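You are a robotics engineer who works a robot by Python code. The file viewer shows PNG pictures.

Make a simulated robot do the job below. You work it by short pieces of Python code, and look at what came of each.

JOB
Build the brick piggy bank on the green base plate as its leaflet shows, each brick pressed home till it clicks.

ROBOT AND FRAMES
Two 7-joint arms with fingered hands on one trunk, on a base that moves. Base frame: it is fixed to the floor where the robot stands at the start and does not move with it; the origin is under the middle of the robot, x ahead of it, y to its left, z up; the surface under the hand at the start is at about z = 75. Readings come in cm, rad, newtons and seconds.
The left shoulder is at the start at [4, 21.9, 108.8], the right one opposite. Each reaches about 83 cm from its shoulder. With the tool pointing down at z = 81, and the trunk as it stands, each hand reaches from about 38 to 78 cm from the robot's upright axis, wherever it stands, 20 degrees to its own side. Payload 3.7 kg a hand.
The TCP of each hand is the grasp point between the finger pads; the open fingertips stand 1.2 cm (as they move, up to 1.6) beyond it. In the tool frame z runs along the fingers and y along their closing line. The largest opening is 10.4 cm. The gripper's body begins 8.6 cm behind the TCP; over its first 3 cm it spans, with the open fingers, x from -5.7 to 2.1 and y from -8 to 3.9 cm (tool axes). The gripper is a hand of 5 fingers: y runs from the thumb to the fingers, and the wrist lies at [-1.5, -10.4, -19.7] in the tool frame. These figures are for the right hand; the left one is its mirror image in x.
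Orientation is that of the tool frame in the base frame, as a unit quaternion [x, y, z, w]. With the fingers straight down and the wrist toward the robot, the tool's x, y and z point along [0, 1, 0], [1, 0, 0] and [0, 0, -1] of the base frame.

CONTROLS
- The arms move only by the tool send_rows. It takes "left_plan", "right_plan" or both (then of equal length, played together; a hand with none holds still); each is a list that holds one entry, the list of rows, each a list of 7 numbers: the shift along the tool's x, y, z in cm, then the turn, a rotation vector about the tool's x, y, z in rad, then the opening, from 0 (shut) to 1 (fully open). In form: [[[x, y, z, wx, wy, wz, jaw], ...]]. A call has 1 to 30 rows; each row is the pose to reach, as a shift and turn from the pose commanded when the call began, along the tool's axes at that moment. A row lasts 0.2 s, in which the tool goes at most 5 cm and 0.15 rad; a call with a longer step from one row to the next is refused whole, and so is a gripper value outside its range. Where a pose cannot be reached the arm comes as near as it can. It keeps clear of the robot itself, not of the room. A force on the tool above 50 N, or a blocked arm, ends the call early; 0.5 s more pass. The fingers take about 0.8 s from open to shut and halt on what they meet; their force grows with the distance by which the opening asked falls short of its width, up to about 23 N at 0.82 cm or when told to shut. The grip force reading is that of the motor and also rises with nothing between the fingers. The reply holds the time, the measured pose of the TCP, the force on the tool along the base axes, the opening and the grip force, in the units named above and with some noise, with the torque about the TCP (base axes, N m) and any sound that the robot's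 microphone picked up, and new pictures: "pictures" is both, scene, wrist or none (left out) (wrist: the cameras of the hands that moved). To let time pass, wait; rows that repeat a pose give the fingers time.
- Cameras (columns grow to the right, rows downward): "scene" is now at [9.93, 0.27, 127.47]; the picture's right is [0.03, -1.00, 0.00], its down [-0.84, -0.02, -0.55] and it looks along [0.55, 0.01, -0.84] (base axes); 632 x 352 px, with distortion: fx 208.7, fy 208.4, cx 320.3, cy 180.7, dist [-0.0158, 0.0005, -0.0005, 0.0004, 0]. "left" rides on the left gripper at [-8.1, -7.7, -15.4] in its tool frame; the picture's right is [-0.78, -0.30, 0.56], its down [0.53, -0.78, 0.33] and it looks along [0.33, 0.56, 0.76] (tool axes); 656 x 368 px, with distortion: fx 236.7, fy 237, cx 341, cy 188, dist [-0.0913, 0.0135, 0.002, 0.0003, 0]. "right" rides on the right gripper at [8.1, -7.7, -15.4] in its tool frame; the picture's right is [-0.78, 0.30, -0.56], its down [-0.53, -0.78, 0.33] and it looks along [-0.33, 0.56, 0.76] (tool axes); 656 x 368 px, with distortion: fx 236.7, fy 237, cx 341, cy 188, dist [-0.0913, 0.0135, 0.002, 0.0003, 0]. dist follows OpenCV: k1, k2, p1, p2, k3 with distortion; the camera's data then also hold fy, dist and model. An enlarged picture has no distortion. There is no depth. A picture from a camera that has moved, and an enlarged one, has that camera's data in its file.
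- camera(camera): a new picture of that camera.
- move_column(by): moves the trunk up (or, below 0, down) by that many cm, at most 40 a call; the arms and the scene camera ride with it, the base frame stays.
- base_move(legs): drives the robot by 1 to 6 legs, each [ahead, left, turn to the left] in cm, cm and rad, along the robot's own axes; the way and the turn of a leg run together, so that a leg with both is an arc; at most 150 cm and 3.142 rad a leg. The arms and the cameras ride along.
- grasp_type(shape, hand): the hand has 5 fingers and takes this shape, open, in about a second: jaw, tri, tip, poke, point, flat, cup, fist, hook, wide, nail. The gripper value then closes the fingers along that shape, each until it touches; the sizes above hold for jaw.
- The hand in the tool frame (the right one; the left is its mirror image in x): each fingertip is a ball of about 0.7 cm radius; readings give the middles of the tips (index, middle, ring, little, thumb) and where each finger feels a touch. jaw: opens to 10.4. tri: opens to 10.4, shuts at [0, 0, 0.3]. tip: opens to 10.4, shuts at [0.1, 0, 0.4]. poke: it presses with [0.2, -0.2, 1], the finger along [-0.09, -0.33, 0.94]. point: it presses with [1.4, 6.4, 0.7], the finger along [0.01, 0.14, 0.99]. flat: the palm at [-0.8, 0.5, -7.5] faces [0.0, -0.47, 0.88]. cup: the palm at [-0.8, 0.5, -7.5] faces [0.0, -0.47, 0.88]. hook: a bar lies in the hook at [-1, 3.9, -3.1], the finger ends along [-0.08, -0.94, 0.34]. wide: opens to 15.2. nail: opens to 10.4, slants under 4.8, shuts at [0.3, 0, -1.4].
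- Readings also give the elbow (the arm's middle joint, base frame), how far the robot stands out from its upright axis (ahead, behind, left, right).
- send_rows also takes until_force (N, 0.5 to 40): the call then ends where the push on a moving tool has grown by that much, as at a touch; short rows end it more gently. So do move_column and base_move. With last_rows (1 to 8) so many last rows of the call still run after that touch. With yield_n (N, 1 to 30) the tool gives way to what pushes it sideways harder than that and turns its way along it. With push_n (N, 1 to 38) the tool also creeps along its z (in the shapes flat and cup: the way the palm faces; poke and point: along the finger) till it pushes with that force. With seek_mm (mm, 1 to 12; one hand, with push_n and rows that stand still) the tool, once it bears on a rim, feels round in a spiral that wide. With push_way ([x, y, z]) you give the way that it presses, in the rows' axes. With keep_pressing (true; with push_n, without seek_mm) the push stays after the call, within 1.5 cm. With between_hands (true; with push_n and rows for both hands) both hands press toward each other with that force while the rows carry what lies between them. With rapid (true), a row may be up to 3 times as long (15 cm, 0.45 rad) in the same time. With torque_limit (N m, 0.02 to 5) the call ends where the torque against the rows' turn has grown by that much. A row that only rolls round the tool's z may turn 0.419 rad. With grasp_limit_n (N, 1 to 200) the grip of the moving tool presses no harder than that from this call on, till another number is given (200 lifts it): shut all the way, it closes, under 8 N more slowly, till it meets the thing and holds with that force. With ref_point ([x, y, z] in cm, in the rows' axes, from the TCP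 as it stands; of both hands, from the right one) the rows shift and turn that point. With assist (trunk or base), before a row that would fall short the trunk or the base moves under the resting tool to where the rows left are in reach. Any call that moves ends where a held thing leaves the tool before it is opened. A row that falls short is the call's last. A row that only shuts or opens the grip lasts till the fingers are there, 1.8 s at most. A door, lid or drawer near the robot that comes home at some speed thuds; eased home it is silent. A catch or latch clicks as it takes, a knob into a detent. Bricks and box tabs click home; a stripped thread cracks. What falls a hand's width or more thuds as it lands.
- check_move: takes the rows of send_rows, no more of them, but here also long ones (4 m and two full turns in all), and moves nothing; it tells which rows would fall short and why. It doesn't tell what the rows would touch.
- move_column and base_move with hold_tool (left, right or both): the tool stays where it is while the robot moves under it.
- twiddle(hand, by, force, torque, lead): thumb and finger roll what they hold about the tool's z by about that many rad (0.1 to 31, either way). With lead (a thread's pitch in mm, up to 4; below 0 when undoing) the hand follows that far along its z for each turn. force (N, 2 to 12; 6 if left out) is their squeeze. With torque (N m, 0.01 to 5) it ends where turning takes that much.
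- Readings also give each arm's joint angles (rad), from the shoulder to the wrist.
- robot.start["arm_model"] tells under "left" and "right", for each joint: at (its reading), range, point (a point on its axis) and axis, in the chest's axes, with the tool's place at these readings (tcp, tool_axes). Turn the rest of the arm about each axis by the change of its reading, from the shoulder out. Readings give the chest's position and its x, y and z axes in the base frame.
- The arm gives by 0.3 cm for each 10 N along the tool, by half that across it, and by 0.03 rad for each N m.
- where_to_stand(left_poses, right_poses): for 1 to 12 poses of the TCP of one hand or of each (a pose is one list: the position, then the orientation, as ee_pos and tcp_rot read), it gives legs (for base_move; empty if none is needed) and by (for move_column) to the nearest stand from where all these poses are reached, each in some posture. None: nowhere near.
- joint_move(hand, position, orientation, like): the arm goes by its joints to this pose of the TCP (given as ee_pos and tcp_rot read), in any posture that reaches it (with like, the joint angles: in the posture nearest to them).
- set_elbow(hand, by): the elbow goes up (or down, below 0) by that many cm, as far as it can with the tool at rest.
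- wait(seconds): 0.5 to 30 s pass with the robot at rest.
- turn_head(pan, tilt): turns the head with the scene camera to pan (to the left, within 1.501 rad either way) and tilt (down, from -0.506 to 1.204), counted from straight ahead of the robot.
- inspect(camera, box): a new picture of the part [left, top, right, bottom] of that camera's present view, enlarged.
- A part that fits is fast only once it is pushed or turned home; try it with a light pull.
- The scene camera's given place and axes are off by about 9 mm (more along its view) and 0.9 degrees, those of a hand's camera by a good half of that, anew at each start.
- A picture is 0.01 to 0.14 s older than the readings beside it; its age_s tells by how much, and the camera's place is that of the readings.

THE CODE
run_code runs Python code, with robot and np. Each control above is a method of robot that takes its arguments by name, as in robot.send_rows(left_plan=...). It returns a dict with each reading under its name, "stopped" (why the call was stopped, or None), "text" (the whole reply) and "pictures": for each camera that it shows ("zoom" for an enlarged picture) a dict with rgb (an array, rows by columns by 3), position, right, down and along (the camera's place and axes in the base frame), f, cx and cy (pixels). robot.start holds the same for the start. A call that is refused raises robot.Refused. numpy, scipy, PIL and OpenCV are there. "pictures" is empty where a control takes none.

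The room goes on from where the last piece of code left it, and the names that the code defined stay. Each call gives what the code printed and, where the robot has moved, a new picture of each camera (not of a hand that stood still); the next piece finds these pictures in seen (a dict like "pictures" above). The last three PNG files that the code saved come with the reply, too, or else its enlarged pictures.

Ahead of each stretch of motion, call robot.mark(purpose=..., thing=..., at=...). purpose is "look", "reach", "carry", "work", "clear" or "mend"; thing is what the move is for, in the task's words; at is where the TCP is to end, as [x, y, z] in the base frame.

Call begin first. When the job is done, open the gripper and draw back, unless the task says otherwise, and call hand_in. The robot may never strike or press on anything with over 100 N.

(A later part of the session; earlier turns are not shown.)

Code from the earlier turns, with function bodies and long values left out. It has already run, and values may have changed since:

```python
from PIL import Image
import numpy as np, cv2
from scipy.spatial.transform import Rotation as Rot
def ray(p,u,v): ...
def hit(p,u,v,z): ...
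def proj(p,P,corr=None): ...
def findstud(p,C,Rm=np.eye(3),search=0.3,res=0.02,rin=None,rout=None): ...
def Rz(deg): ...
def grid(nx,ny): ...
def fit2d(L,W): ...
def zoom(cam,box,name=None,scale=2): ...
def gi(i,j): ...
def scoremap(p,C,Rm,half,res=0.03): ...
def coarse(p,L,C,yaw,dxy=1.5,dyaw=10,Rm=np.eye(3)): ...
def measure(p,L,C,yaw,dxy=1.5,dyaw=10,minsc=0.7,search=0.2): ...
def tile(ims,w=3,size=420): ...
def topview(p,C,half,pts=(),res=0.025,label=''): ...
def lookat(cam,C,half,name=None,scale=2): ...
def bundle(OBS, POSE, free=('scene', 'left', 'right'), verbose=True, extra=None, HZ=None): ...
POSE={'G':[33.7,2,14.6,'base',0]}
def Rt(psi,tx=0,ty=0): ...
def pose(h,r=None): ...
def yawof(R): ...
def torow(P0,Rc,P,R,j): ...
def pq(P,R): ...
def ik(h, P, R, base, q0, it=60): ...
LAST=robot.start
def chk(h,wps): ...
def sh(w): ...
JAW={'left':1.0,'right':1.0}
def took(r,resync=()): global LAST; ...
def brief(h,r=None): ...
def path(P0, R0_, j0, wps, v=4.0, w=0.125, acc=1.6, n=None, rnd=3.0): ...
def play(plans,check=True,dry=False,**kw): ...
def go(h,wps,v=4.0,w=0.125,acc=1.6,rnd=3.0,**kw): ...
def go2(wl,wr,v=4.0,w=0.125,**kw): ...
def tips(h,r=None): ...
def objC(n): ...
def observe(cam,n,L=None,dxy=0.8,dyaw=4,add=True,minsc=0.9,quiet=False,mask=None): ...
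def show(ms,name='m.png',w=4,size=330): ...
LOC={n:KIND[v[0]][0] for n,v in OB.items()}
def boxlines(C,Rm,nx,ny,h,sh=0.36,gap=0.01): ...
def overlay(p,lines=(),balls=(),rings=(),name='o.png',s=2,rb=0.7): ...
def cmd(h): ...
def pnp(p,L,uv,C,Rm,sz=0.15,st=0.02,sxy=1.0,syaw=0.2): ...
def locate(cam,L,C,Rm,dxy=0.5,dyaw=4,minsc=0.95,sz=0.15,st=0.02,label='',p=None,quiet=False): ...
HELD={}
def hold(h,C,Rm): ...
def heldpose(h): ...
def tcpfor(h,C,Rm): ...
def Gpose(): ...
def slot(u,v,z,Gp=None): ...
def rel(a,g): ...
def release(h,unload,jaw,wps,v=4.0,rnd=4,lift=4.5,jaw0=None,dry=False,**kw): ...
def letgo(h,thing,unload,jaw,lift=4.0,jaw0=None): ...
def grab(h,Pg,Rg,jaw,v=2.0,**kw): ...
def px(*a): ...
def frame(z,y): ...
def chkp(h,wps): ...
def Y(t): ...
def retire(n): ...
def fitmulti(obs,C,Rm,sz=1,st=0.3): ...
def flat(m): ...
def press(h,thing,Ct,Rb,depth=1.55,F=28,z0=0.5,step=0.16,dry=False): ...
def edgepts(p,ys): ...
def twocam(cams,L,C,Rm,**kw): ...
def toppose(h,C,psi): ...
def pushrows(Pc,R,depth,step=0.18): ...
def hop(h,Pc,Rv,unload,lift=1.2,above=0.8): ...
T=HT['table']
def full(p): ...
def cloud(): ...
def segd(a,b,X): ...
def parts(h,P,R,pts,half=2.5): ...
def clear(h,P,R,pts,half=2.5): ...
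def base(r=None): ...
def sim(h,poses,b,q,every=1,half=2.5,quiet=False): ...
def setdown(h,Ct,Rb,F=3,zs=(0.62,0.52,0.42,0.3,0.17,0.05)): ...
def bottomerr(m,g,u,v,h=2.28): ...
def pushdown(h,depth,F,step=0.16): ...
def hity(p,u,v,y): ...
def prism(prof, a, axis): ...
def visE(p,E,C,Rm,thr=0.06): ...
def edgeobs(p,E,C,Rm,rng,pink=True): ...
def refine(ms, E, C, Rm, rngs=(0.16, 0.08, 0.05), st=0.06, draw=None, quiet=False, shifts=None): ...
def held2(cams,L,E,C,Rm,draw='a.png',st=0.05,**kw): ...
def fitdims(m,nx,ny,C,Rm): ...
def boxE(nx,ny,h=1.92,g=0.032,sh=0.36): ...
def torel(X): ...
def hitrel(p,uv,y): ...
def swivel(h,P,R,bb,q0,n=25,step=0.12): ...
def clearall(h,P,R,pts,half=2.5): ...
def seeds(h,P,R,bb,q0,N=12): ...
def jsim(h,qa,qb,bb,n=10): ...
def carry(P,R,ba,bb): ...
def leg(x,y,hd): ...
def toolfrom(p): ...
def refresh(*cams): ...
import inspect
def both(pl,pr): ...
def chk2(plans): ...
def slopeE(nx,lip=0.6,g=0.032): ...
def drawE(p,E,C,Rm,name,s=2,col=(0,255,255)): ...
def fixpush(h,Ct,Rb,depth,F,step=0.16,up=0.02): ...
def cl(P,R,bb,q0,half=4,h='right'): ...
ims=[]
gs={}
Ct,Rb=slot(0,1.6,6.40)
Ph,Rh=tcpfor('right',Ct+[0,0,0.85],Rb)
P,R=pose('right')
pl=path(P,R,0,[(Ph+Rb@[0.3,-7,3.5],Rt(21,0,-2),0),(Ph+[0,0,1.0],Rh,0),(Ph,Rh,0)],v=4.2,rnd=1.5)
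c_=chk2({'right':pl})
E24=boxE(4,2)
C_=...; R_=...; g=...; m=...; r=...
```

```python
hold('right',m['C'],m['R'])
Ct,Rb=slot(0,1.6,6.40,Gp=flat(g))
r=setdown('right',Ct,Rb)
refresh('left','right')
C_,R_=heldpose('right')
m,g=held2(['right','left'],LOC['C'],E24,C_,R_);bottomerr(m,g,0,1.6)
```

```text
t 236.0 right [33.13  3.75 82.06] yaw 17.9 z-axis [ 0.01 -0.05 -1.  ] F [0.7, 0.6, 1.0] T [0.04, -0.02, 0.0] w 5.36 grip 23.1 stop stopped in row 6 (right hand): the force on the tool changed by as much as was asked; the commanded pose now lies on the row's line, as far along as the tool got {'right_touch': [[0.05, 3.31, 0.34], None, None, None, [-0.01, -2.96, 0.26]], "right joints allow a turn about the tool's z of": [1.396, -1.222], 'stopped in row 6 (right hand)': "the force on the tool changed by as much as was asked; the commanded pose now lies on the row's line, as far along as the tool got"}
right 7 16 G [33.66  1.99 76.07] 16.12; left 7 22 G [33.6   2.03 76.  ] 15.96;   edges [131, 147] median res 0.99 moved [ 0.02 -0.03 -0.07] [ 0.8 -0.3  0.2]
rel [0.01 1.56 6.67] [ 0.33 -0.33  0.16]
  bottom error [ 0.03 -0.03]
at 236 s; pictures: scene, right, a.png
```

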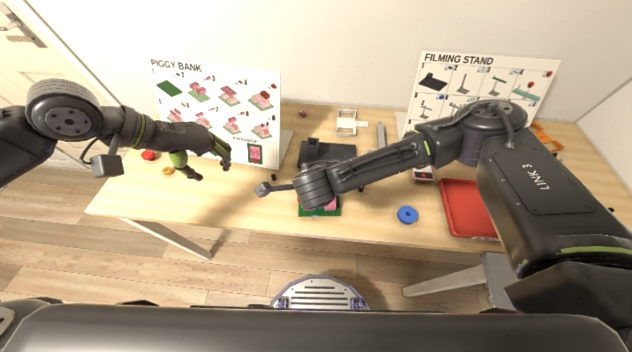

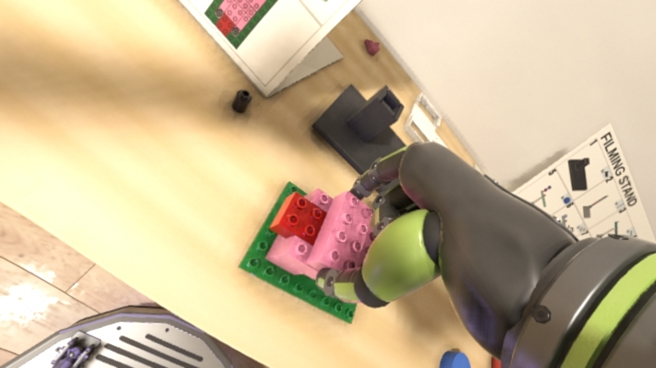

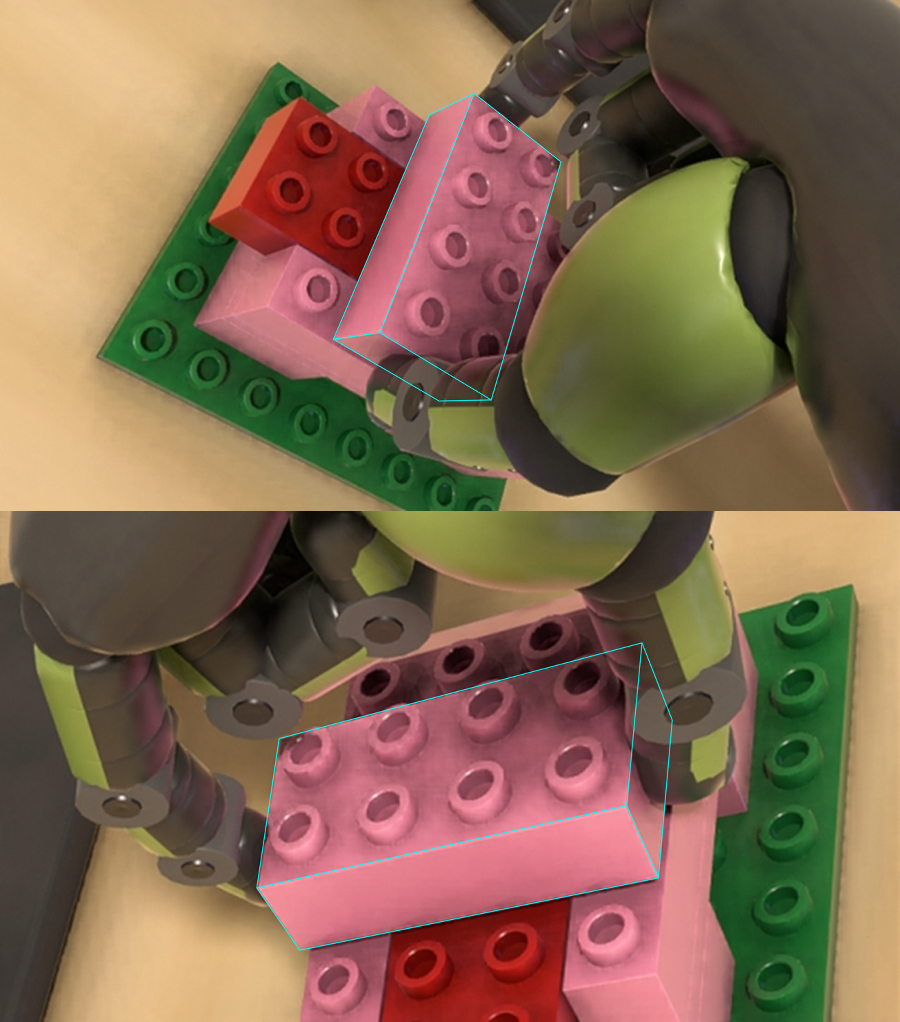

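```python
robot.mark(purpose='work',thing='pink 2x4 brick',at=[float(v) for v in pose('right')[0]-[0,0,0.36]])
r=pushdown('right',2.15,27)
refresh('right','left')
C_,R_=heldpose('right')
m,g=held2(['right','left'],LOC['C'],E24,C_+[0,0,0.1],R_);bottomerr(m,g,0,1.6)
```

```text
t 238.9 right [33.08  3.89 80.91] yaw 17.7 z-axis [ 0.03 -0.04 -1.  ] F [-1.6, -2.4, 24.9] T [-0.08, 0.05, -0.13] w 5.31 grip 22.9 stop None {'right_touch': [[-0.04, 3.18, 0.33], None, None, None, [-0.17, -3.1, 0.35]], "right joints allow a turn about the tool's z of": [1.396, -1.222], 'heard': 'click'}
right 4 15 G [33.72  1.96 76.08] 16.06; left 6 21 G [33.56  2.03 76.07] 15.89;   edges [120, 129] median res 1.35 moved [-0.01  0.   -0.04] [ 0.2 -0.  -0.1]
rel [0.02 1.57 6.31] [ 0.19 -0.59  0.29]
  bottom error [ 0.04 -0.03]
at 239 s; pictures: scene, right, a.png
```

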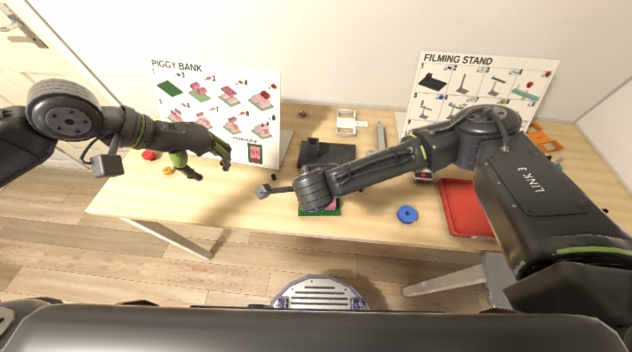

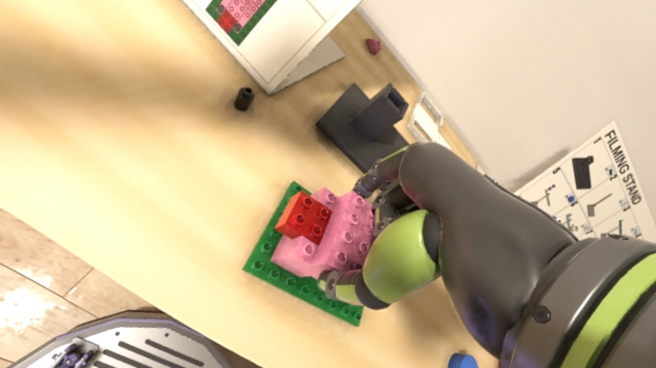

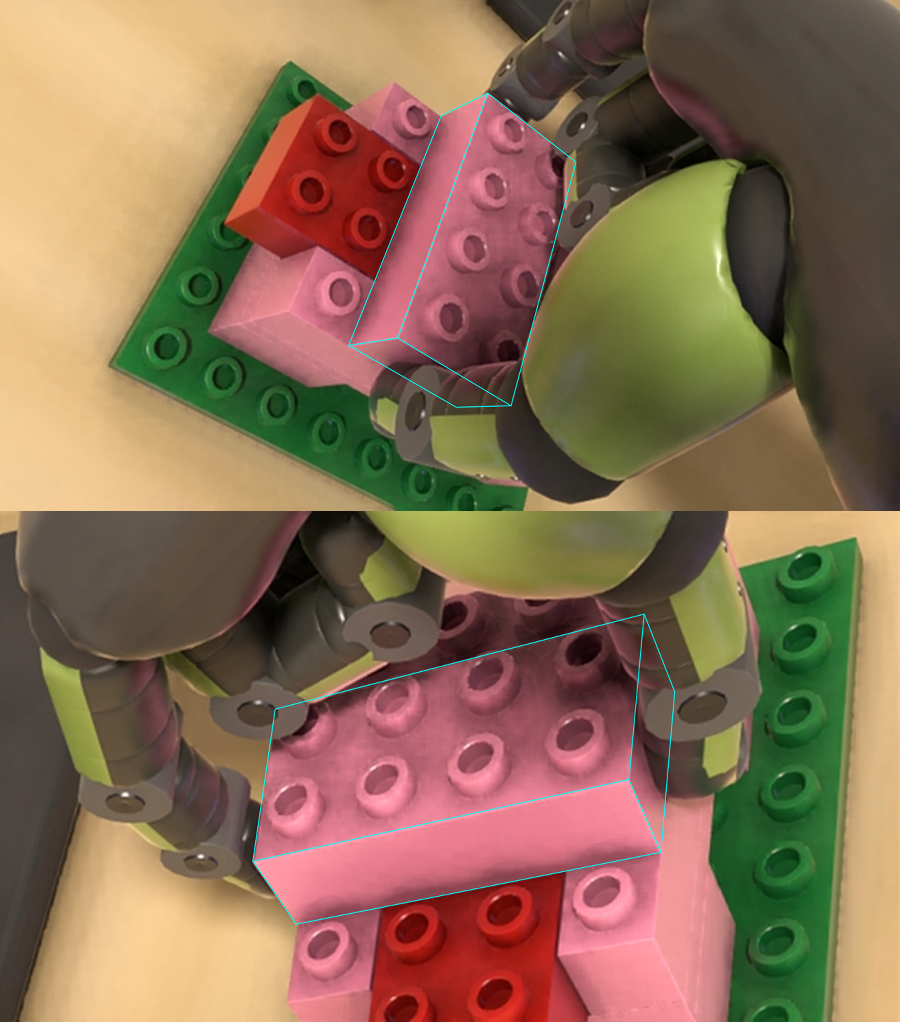

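```python
POSE['G'][:3]=[33.68,1.97,16.02]
LG=np.array(LOC['G']);keep=~((LG[:,2]>2)&(LG[:,1]>0)&(LG[:,1]<3.2))&~(np.abs(LG[:,2]-2.56)<.1)
LOC['G']=np.r_[LG[keep],[[u,v,6.4] for u in(-2.4,-.8,.8,2.4) for v in(.8,2.4)]];print(len(LOC['G']))
Rk=Rt(12,0,-5);Pk=np.array([41.38,-9.72,T+1.4+0.38])
print(chkp('right',[(pose('right')[0]+[0,0,4],pose('right')[1]),(Pk+[-1,1.5,7],Rk),(Pk,Rk)]))
r=letgo('right','pink 2x4 brick',1.0,0.74,lift=3.6)
robot.mark(purpose='reach',thing='black round brick (eye)',at=[float(v) for v in Pk])
r=go('right',[(Pk+[-1,1.5,8.2],Rk,0.4),(Pk+[0,0,2.8],Rk,0.32)],v=4,rnd=3)
refresh('right','left','scene')
ZK=[lookat(c_,[41.38,-9.72,76.6],2.0,n_) for c_,n_ in [('right','a.png'),('left','b.png')]]
print(LAST['right_fingertips'])
```

```text
44
every row is in reach /3
t 241.2 right [33.26  3.89 84.29] yaw 17.9 z-axis [ 0.01 -0.05 -1.  ] F [0.3, 0.5, 0.4] T [-0.01, 0.0, -0.02] w 7.89 grip 0.0 stop None {"right joints allow a turn about the tool's z of": [1.396, -1.222]}
t 243.1 right [41.59 -9.99 79.78] yaw 12.1 z-axis [ 0.02 -0.09 -1.  ] F [0.3, -1.0, -0.2] T [0.01, 0.02, -0.01] w 3.33 grip 0.2 stop None {"right joints allow a turn about the tool's z of": [1.571, -1.047]}
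[[0.13, 2.06, 0.29], [-0.87, -0.36, -4.81], [-2.58, -0.77, -5.49], [-3.62, -0.75, -6.21], [0.0, -2.21, 0.15]]
at 243 s; pictures: scene, right, a.png, b.png
```

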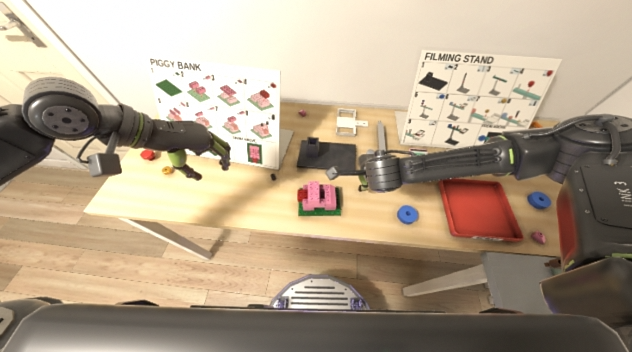

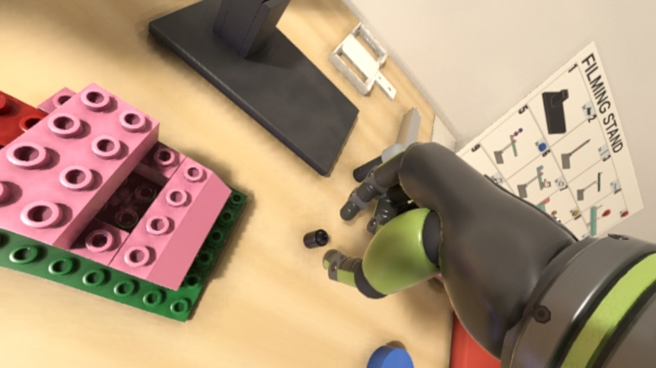

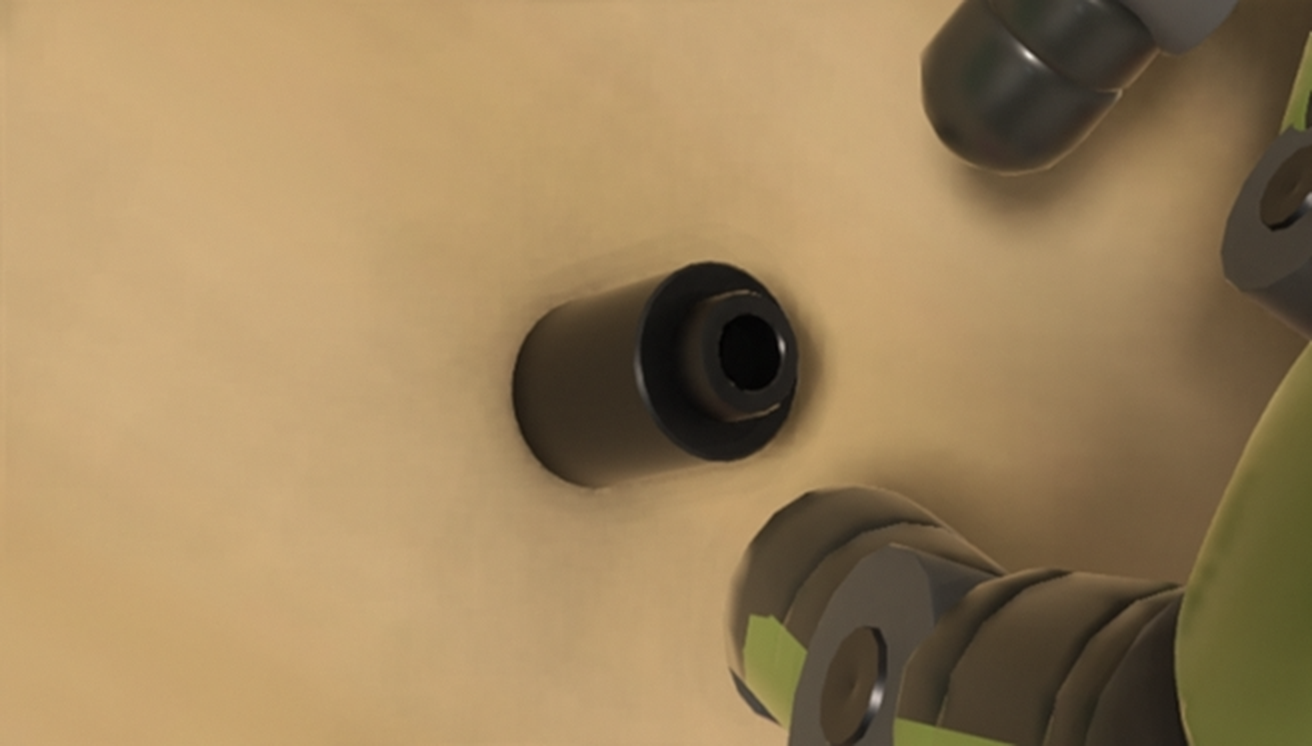

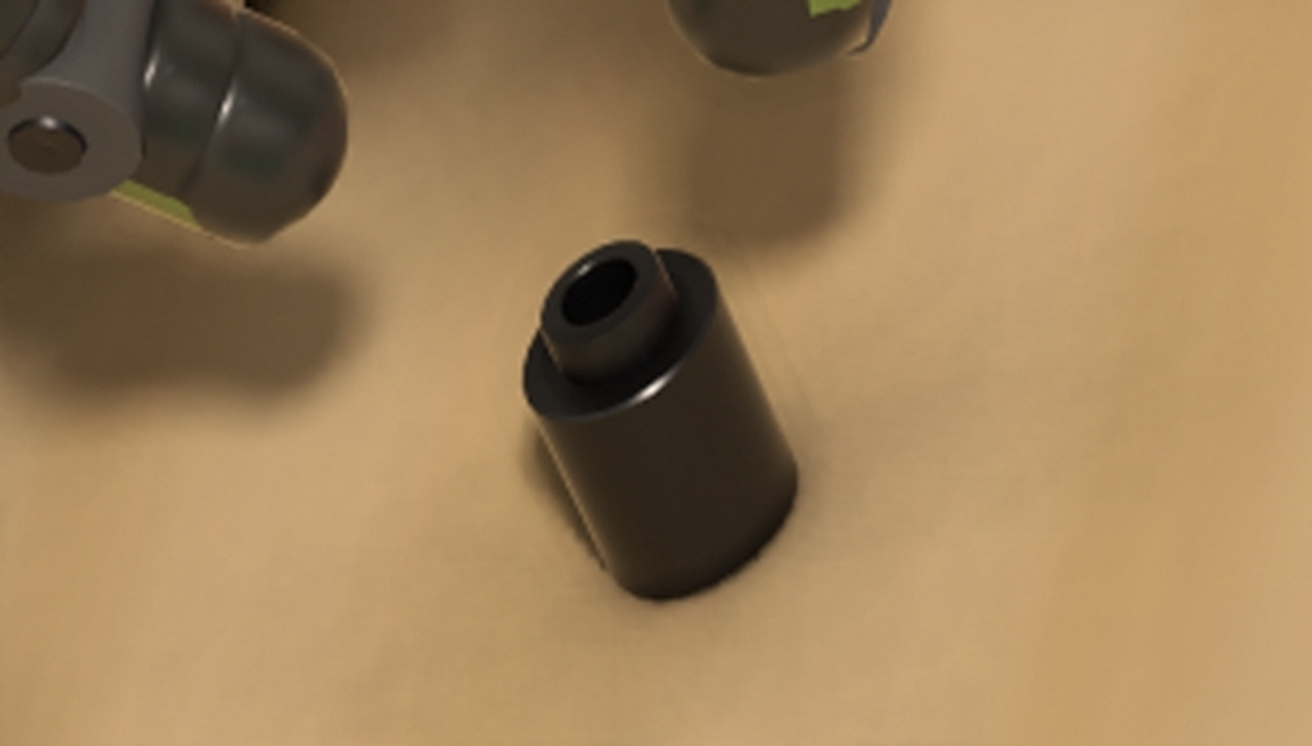

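```python
from scipy.optimize import least_squares
from scipy.ndimage import map_coordinates, gaussian_filter
RK=0.768;RH=0.29
def circ(C,Rm,r,z,a): return C+(Rm@np.c_[r*np.cos(a),r*np.sin(a),np.full(len(a),z)].T).T
def kfeat(p,C,Rm):
    d=Rm.T@(np.array(p['position'])-C);az=np.arctan2(d[1],d[0]);el=np.arctan2(d[2],np.hypot(d[0],d[1]))
    F=[(RK,-2.28,az+np.radians(np.arange(-72,73,4))),(RH,0,np.radians(np.arange(0,360,12)))]
    a=az+np.radians(np.arange(102,259,4));X=circ(C,Rm,RK,-0.36,a)
    uv=proj(p,X);hull=proj(p,circ(C,Rm,0.56,0,np.linspace(0,6.28,30))).astype(np.float32)
    ok=np.array([cv2.pointPolygonTest(cv2.convexHull(hull),(float(u),float(v)),False)<0 for u,v in uv])
    F.append((RK,-0.36,a[ok]));return F
def kfit(ps,C,Rm,shifts=None,tilt=0.03,zs=None,rngs=(0.25,0.1,0.05),draw='a.png',quiet=False,use=(0,1,2)):
    C=np.array(C,float);C0=C.copy();Rm0=Rm.copy();x=np.zeros(5);shifts=shifts or [np.zeros(3)]*len(ps)
    L=[gaussian_filter(p['rgb'].astype(float).max(2),0.7) for p in ps]
    def get(x): return C0+x[:3],Rot.from_rotvec([x[3],x[4],0]).as_matrix()@Rm0
    for rg in rngs:
        Cc,Rc=get(x);D=[]
        for i,p in enumerate(ps):
            sc=p['f']/np.linalg.norm(np.array(p['position'])-Cc)
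            for k,(r,z,a) in enumerate(kfeat(p,Cc+shifts[i],Rc)):
                if len(a)==0 or k not in use: continue
                uv=proj(p,circ(Cc+shifts[i],Rc,r,z,a));t=proj(p,circ(Cc+shifts[i],Rc,r,z,a+.02))-uv;t/=np.linalg.norm(t,axis=1)[:,None]
                n=np.c_[t[:,1],-t[:,0]];n*=np.sign(((uv-proj(p,(Cc+shifts[i]+Rc[:,2]*z)[None]))*n).sum(1))[:,None]
                rr=rg if k!=1 else min(rg,0.1);s=np.arange(-rr*sc,rr*sc+.1,.25);pts=uv[:,None]+s[None,:,None]*n[:,None]
                I=map_coordinates(L[i],[pts[...,1],pts[...,0]],order=1,mode='nearest');g_=np.gradient(I,axis=1)*4
                j=g_.argmax(1);gm=g_.max(1);ok=(j>0)&(j<len(s)-1)&(gm>(9 if k!=1 else 2.5))
                if k==1 and rg>0.2: continue
                if k!=1: ok&=np.array([I[q,max(j[q]-10,0)]<95 for q in range(len(j))])
                if ok.sum(): D.append((i,r,z,a[ok],(uv+s[j][:,None]*n)[ok],n[ok],sc,1 if k!=1 else .6))
        def res(x):
            Cc,Rc=get(x)
            o=[w*((proj(ps[i],circ(Cc+shifts[i],Rc,r,z,a))-q)*n).sum(1)/sc/0.015 for i,r,z,a,q,n,sc,w in D]
            return np.r_[np.concatenate(o),x[3:]/tilt*2,(x[2]/zs*2 if zs else 0)]
        o=least_squares(res,x,loss='soft_l1');x=o.x
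    Cc,Rc=get(x)
    if not quiet: print('kfit',Cc,'axis',np.round(Rc[:,2],3),'n',[(d[0],len(d[3])) for d in D],'res %.3f'%(np.median(np.abs(o.fun[:-3]))*.015))
    if draw:
        ims=[]
        for i,p in enumerate(ps):
            s=1.5;im=cv2.resize(np.clip(255*(p['rgb']/255.)**.75,0,255).astype(np.uint8),None,fx=s,fy=s,interpolation=cv2.INTER_CUBIC)
            for r,z in[(RK,-2.28),(RK,-.36),(.48,0),(RH,0)]:
                uv=(proj(p,circ(Cc+shifts[i],Rc,r,z,np.linspace(0,6.2832,60)))+.5)*s-.5
                cv2.polylines(im,[np.int32(uv*16)],True,(0,255,255),1,cv2.LINE_AA,4)
            for d in D:
                if d[0]==i:
                    for q in d[4]: cv2.circle(im,tuple(int(v) for v in (q+.5)*s),1,(255,255,0),-1)
            ims.append(im)
        w=min(im.shape[1] for im in ims);Image.fromarray(np.vstack([im[:,:w] for im in ims])).save(draw)
    return Cc,Rc
for p_,(u_,v_) in zip(ZK,[(750,352),(598,291)]):
    c0=hit(p_,*px(u_,v_),T+2.28);print(c0);kfit([p_],c0,np.eye(3),tilt=0.001,zs=0.001,draw='a.png' if p_ is ZK[0] else 'b.png')
```

```text
[41.37 -9.73 77.34]
kfit [41.35 -9.72 77.34] axis [-0.  0.  1.] n [(0, 37), (0, 30), (0, 24)] res 0.006
[41.43 -9.69 77.34]
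kfit [41.4  -9.65 77.34] axis [ 0. -0.  1.] n [(0, 37), (0, 30), (0, 16)] res 0.013
at 243 s; pictures: a.png, b.png
```

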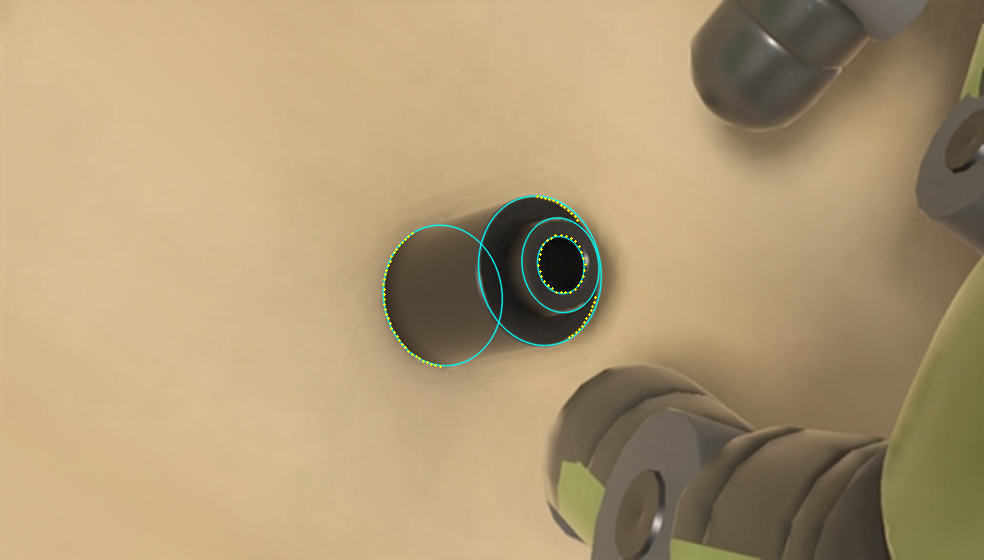

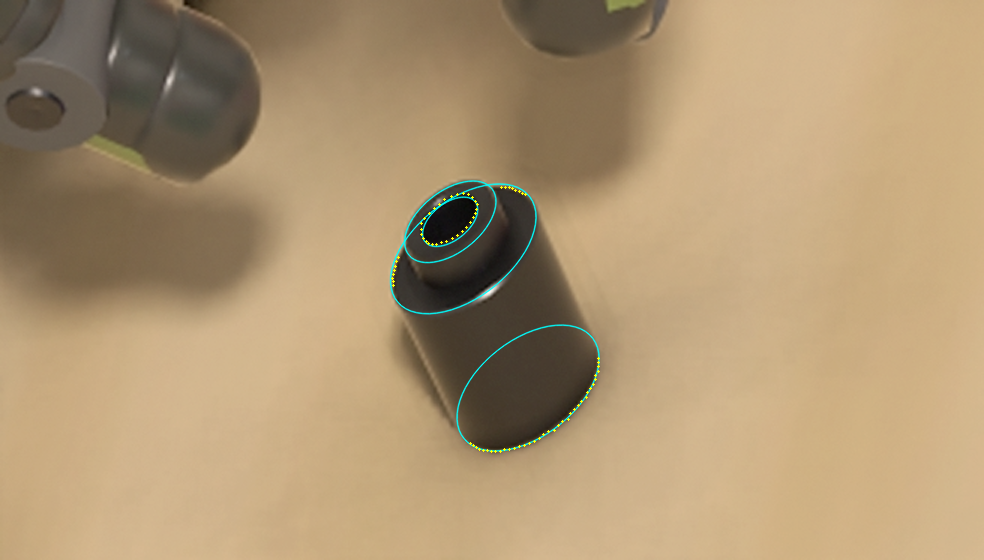

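```python
def kpick(h,K,Rk,hgt=1.32,lim=12,j=0.27):
    Pg=np.array([K[0],K[1],T+hgt+0.3])-Rk[:,0]*0.06+Rk[:,1]*0.1+[0,0,0];Pg[:2]-=Rk[:2,2]*0.3
    go(h,[(Pg,Rk,j)],v=1.8)
    refresh(h);z=lookat(h,[K[0],K[1],76.6],2.0)
    K2,_=kfit([z],[K[0],K[1],T+2.28],np.eye(3),tilt=0.001,zs=0.001,draw='b.png')
    P,R=pose(h);Pg2=Pg+np.r_[K2[:2]-np.array(K[:2]),0];print('tool error',R.T@(P-Pg2))
    return Pg2,K2
Pg,K2=kpick('right',[41.35,-9.72],Rk)
print(LAST['right_fingertips'])
```

```text
t 244.5 right [41.35 -9.77 76.49] yaw 12.1 z-axis [ 0.02 -0.09 -1.  ] F [-0.4, 0.5, -0.9] T [0.02, 0.03, -0.01] w 2.79 grip 0.1 stop None {"right joints allow a turn about the tool's z of": [1.571, -1.047]}
kfit [41.42 -9.7  77.34] axis [-0. -0.  1.] n [(0, 37), (0, 30), (0, 19)] res 0.006
tool error [ 0.05 -0.07  0.12]
[[-0.02, 2.12, 0.37], [-0.78, -0.47, -4.72], [-2.42, -0.73, -5.64], [-3.62, -0.75, -6.21], [0.02, -2.06, 0.28]]
at 245 s; pictures: scene, right, b.png
```

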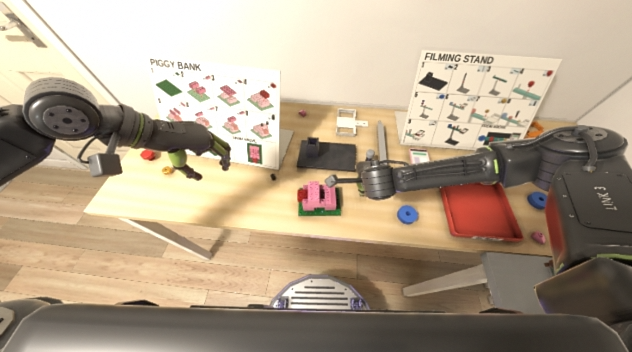

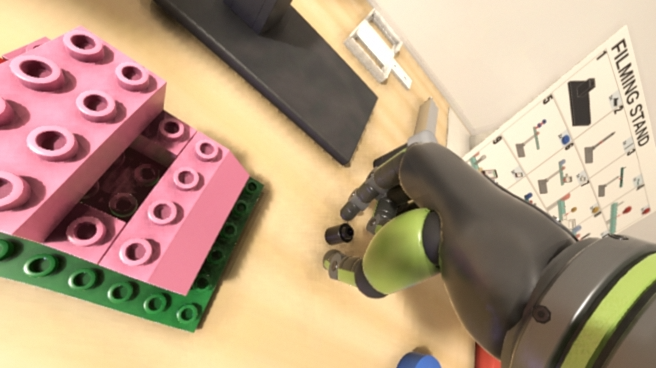

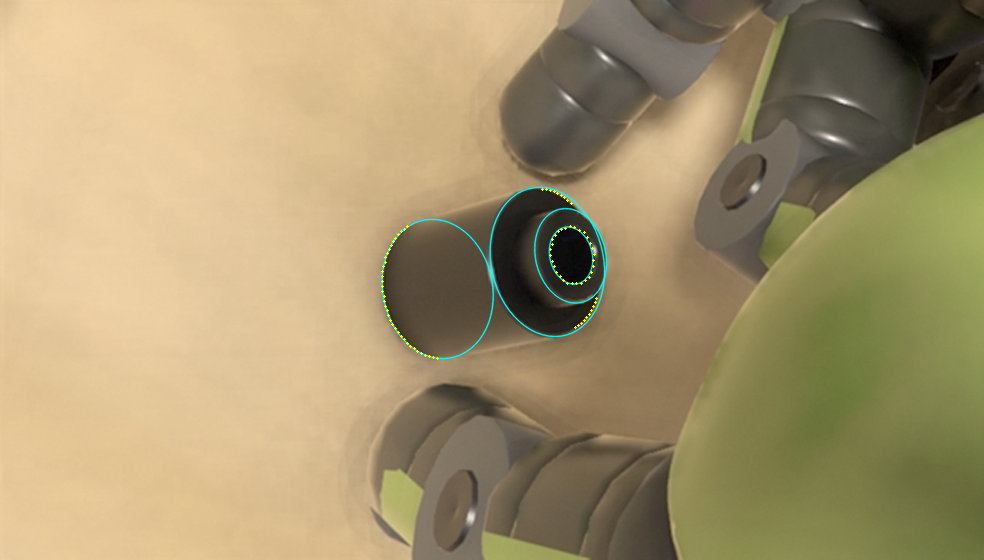

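```python
P,R=pose('right');print(P)
Pc=P+[0,0,0.13]
r=play({'right':[(Pc,R,JAW['right']),(Pc,R,0.0)]},grasp_limit_n=12)
refresh('right','left')
ZK=[lookat(c_,[K2[0],K2[1],76.6],2.0) for c_ in ['right','left']]
Kc,Kr=kfit([ZK[0]],K2,np.eye(3),tilt=0.05,zs=0.02,draw='b.png')
hold('right',Kc,Kr);print(HELD['right'],LAST['right_fingertips'])
Image.fromarray(ZK[1]['rgb']).resize((984,560)).save('a.png')
```

```text
[41.45 -9.69 76.56]
t 246.2 right [41.38 -9.72 76.7 ] yaw 12.1 z-axis [ 0.02 -0.09 -1.  ] F [0.0, -0.3, -0.1] T [0.0, 0.04, 0.02] w 1.35 grip 12.0 stop None {'right_touch': [[0.24, 0.61, 0.4], None, None, None, [0.11, -0.91, 0.2]], "right joints allow a turn about the tool's z of": [1.571, -1.047]}
kfit [41.05 -9.52 77.34] axis [-0.01  0.03  1.  ] n [(0, 31), (0, 15), (0, 12)] res 0.005
(array([ 0.15, -0.22, -0.74]), array([[-0.21,  0.98, -0.05],
       [ 0.98,  0.21, -0.  ],
       [ 0.01, -0.05, -1.  ]])) [[0.19, 0.99, 0.45], [-0.8, -0.41, -5.18], [-2.57, -0.67, -6.16], [-3.47, -0.8, -6.55], [0.01, -1.51, 0.17]]
at 246 s; pictures: scene, right, b.png, a.png
```

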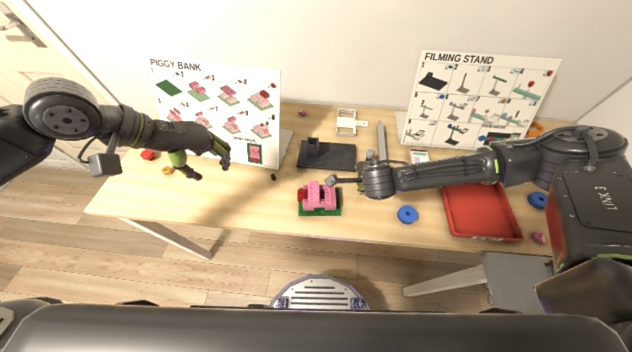

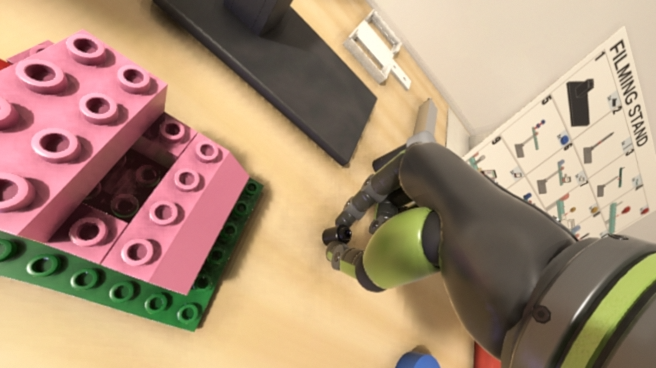

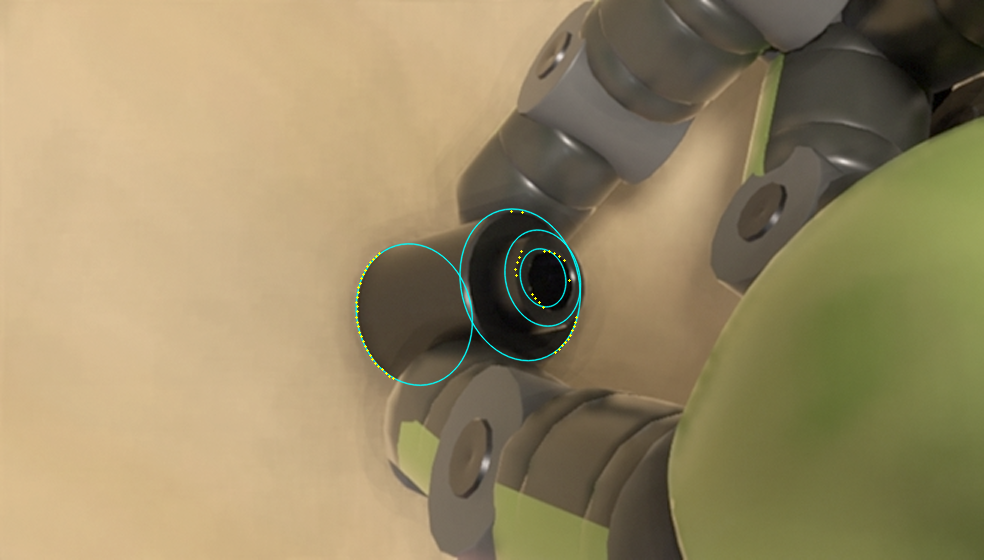

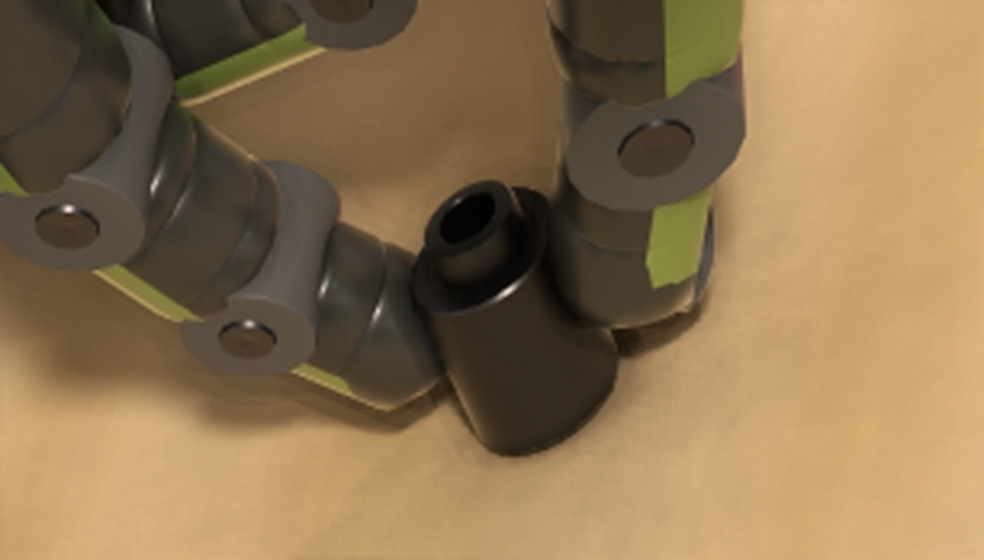

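```python
Kc,Kr=kfit([ZK[0]],Kc+[0.03,-0.05,0],np.eye(3),tilt=0.05,zs=0.02,rngs=(0.1,0.06,0.04),draw=None)
hold('right',Kc,Kr)
def ktcp(h,Ct,psi):
    c,r=HELD[h];P,R=pose(h);ax=r[:,2]
    R1=Rt(psi,0,-5);a=R1@ax;w=np.cross(a,[0,0,1]);R2=Rot.from_rotvec(w).as_matrix()@R1
    return np.array(Ct)-R2@c,R2
def kheld(h,u,v,cams=('right','left'),draw='a.png',**kw):
    refresh(*cams);C_,R_=heldpose(h);gs=[];ps=[]
    for cam in cams:
        g=locate(cam,LOC['G'],*Gpose(),label='G',st=0.004,quiet=True);gs.append(g);print(cam,len(g['L']),g['C'],'%.2f'%np.degrees(np.arctan2(g['R'][1,0],g['R'][0,0])),end='; ')
    x=np.array([u,v,5.0]);sh=[g['C']+g['R']@x-gs[0]['C']-gs[0]['R']@x for g in gs]
    ps=[lookat(cam,C_+s_+[0,0,-0.9],1.9) for cam,s_ in zip(cams,sh)]
    Kc,Kr=kfit(ps,C_,R_,shifts=sh,draw=draw,**kw);g=gs[0]
    print('top',g['R'].T@(Kc-g['C']),'tilt',np.round(np.degrees(g['R'].T@Kr[:,2])[:2],1))
    bottomerr(dict(C=Kc,R=Kr),g,u,v);return Kc,Kr,g
Ct,Rb=slot(2.4,4.0,6.4);Ph,Rh=ktcp('right',Ct+Rb@[0,0.3,0.85],5);print(Ph,yawof(Rh),Rh[:,2])
robot.mark(purpose='carry',thing='black round brick (eye)',at=[float(v) for v in ktcp('right',Ct,5)[0]])
P,R=pose('right')
pl=path(P,R,0,[(P+[0,0.5,5],R,0),(Ph+Rb@[2.5,-4.5,2.9],Rh,0),(Ph+Rb@[0,0.5,2.6],Rh,0),(Ph,Rh,0)],v=3.6,rnd=1.3)
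for a,b_,c in pl: print(np.round(Rb.T@(a-Gpose()[0]),1),end=' ')
c_=chk2({'right':pl});print(c_)
```

```text
kfit [41.09 -9.6  77.34] axis [ 0.01 -0.01  1.  ] n [(0, 33), (0, 30), (0, 9)] res 0.004
[35.01  6.64 82.6 ] 5.003215839850764 [ 0.02 -0.1  -1.  ]
[  4.1 -13.2   1.6] [  4.2 -12.9   4.7] [  4.4 -10.2   6.4] [ 4.6 -6.8  7.4] [ 4.9 -3.4  8.5] [4.8 0.  9.4] [3.2 3.3 9.2] [2.6 4.3 7.6] [2.6 4.1 6.5] every row is in reach
at 246 s; pictures: scene
```

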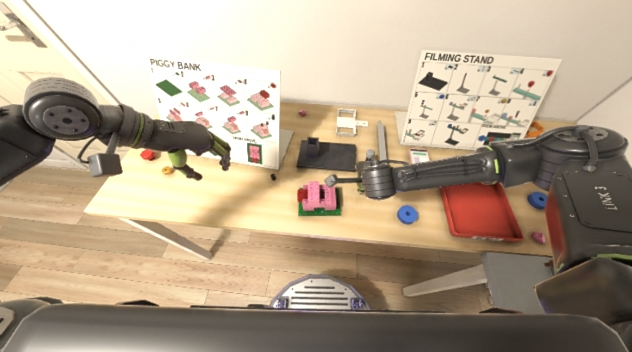

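```python
LP2=(np.array([35.5,38,93.]),Rt(-66))
pll=path(*pose('left'),JAW['left'],[(*LP2,JAW['left'])],v=3.5)
o=sim('left',[(a,b_) for a,b_,c in pll],base(),np.array(LAST['left_joint angles']),every=2)
plans=both(pll,pl);c_=chk2(plans);print(c_,len(pll),len(pl))
if 'every row' in c_:
    r=play(plans)
    Kc,Kr,g=kheld('right',2.4,4.0)
```

```text
1 [27.1 27.  95.4] -46 [ 0.9   1.36 -0.8   2.09  1.75 -1.14 -0.4 ] 0.0 elb [ -6.  46. 111.] (np.float64(19.5), 'fing', 'leaflet')
3 [31.3 32.5 94.2] -56 [ 0.95  1.21 -0.8   1.73  1.85 -1.32 -0.81] 0.0 elb [ -2.  45. 108.] (np.float64(15.3), 'fing', 'leaflet')
5 [35.  37.3 93.1] -65 [ 1.05  1.03 -0.82  1.35  1.84 -1.53 -1.14] 0.0 elb [  3.  44. 107.] (np.float64(11.6), 'fing', 'leaflet')
6 [35.5 38.  93. ] -66 [ 1.07  1.01 -0.83  1.28  1.84 -1.56 -1.19] 0.0 elb [  4.  43. 107.] (np.float64(11.1), 'fing', 'leaflet')
every row is in reach 7 9
t 249.0 left [35.44 37.96 92.83] yaw -66.0 z-axis [-0. -0. -1.] F [-0.1, 1.6, 0.1] T [-0.01, 0.02, 0.0] w 4.13 grip 0.0 stop None {'right_touch': [[0.18, 0.61, 0.43], None, None, None, [0.18, -0.98, 0.21]], "left joints allow a turn about the tool's z of": [1.745, -4.189], "right joints allow a turn about the tool's z of": [1.396, -4.189]}
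t 249.0 right [35.2   6.66 82.78] yaw 5.0 z-axis [ 0.02 -0.1  -0.99] F [0.7, 0.1, 0.1] T [0.0, -0.02, -0.06] w 1.34 grip 11.7 stop None {'right_touch': [[0.18, 0.61, 0.43], None, None, None, [0.18, -0.98, 0.21]], "left joints allow a turn about the tool's z of": [1.745, -4.189], "right joints allow a turn about the tool's z of": [1.396, -4.189]}
right 22 [33.76  1.92 76.15] 16.35; left 21 [33.72  2.06 76.01] 16.39; kfit [35.02  6.87 83.4 ] axis [-0.03  0.06  1.  ] n [(0, 27), (0, 12), (0, 10), (1, 16), (1, 16), (1, 14)] res 0.009
top [2.59 4.41 7.25] tilt [-1.1  3.7]
  bottom error [0.23 0.26]
at 249 s; pictures: scene, right, left, a.png
```

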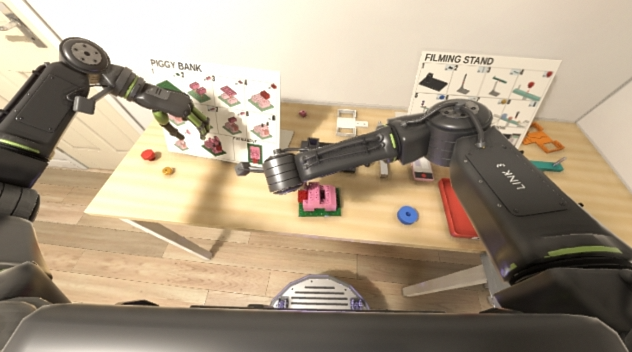

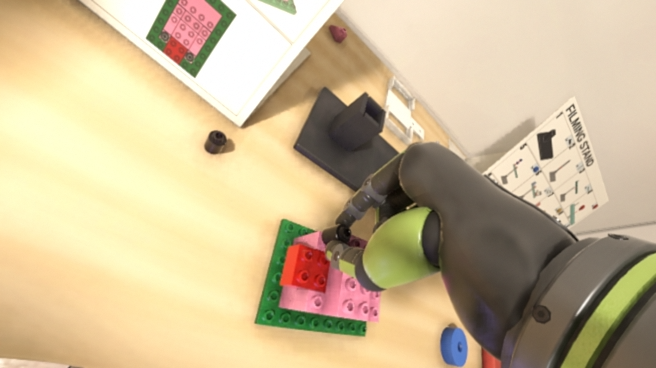

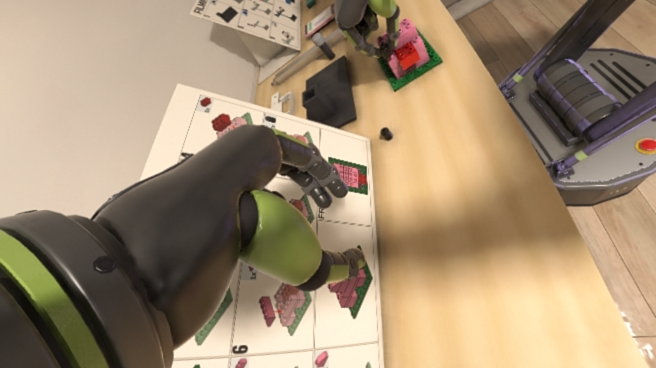

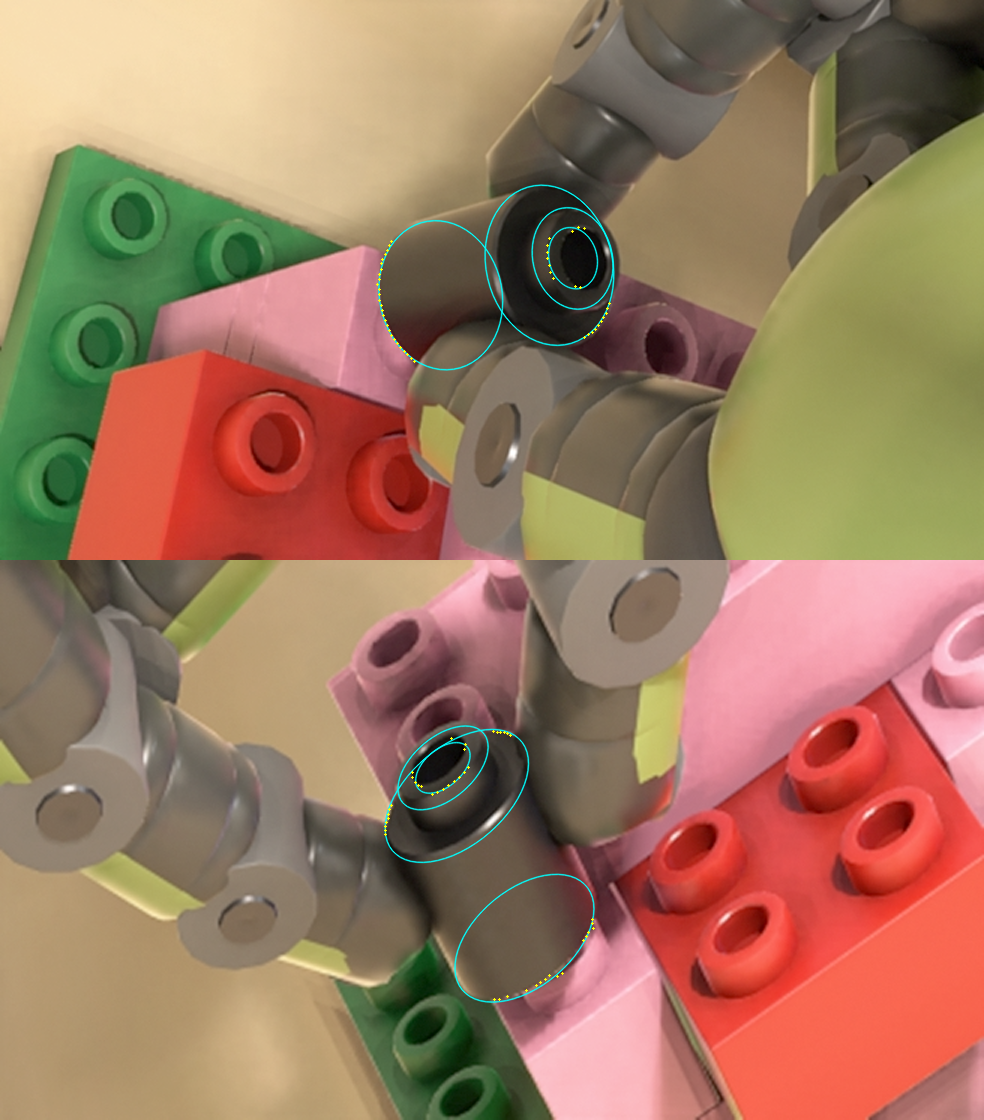

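```python
src=inspect.getsource(kfit)
src=src.replace("def kfit(","def kfit1(").replace("<95 for q","<150 for q").replace("if k==1 and rg>0.2: continue","")
src=src.replace("    return Cc,Rc\n","    kfit1.score=float(np.exp(-(o.fun[:-3]*.015/.02)**2).sum());return Cc,Rc\n")
src=src.replace("def kfit1(ps,C,Rm,","def kfit1(ps,C,Rm,x0=None,").replace("x=np.zeros(5);","x=np.zeros(5) if x0 is None else np.array(x0,float);")
exec(src)
def kfit(ps,C,Rm,draw='a.png',quiet=False,**kw):
    C=np.array(C,float);kw.pop('rngs',None)
    C1,R1=kfit1(ps,C,Rm,draw=None,quiet=True,**kw);best=(kfit1.score,None)
    B=C1-R1[:,2]*2.28
    for a in(-.06,0,.06):
        for b in(-.06,0,.06):
            R2=Rot.from_rotvec([a,b,0]).as_matrix()@Rm;x0=np.r_[B+R2[:,2]*2.28-C,a,b]
            try: kfit1(ps,C,Rm,x0=x0,rngs=(0.1,0.06,0.04),draw=None,quiet=True,**kw)
            except Exception: continue
            if kfit1.score>best[0]: best=(kfit1.score,x0)
    if best[1] is None: return kfit1(ps,C,Rm,draw=draw,quiet=quiet,**kw)
    return kfit1(ps,C,Rm,x0=best[1],rngs=(0.1,0.06,0.04),draw=draw,quiet=quiet,**kw)
Kc,Kr,g=kheld('right',2.4,4.0,tilt=0.05)
print(heldpose('right')[0])
```

```text
right 23 [33.76  1.92 76.15] 16.36; left 21 [33.72  2.06 76.01] 16.40; kfit [35.05  6.79 83.44] axis [-0.01 -0.01  1.  ] n [(0, 30), (0, 29), (0, 1), (1, 21), (1, 30), (1, 1)] res 0.004
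top [2.59 4.31 7.29] tilt [-0.6 -0.2]
  bottom error [0.21 0.32]
[35.04  6.78 83.47]
at 249 s; pictures: a.png
```

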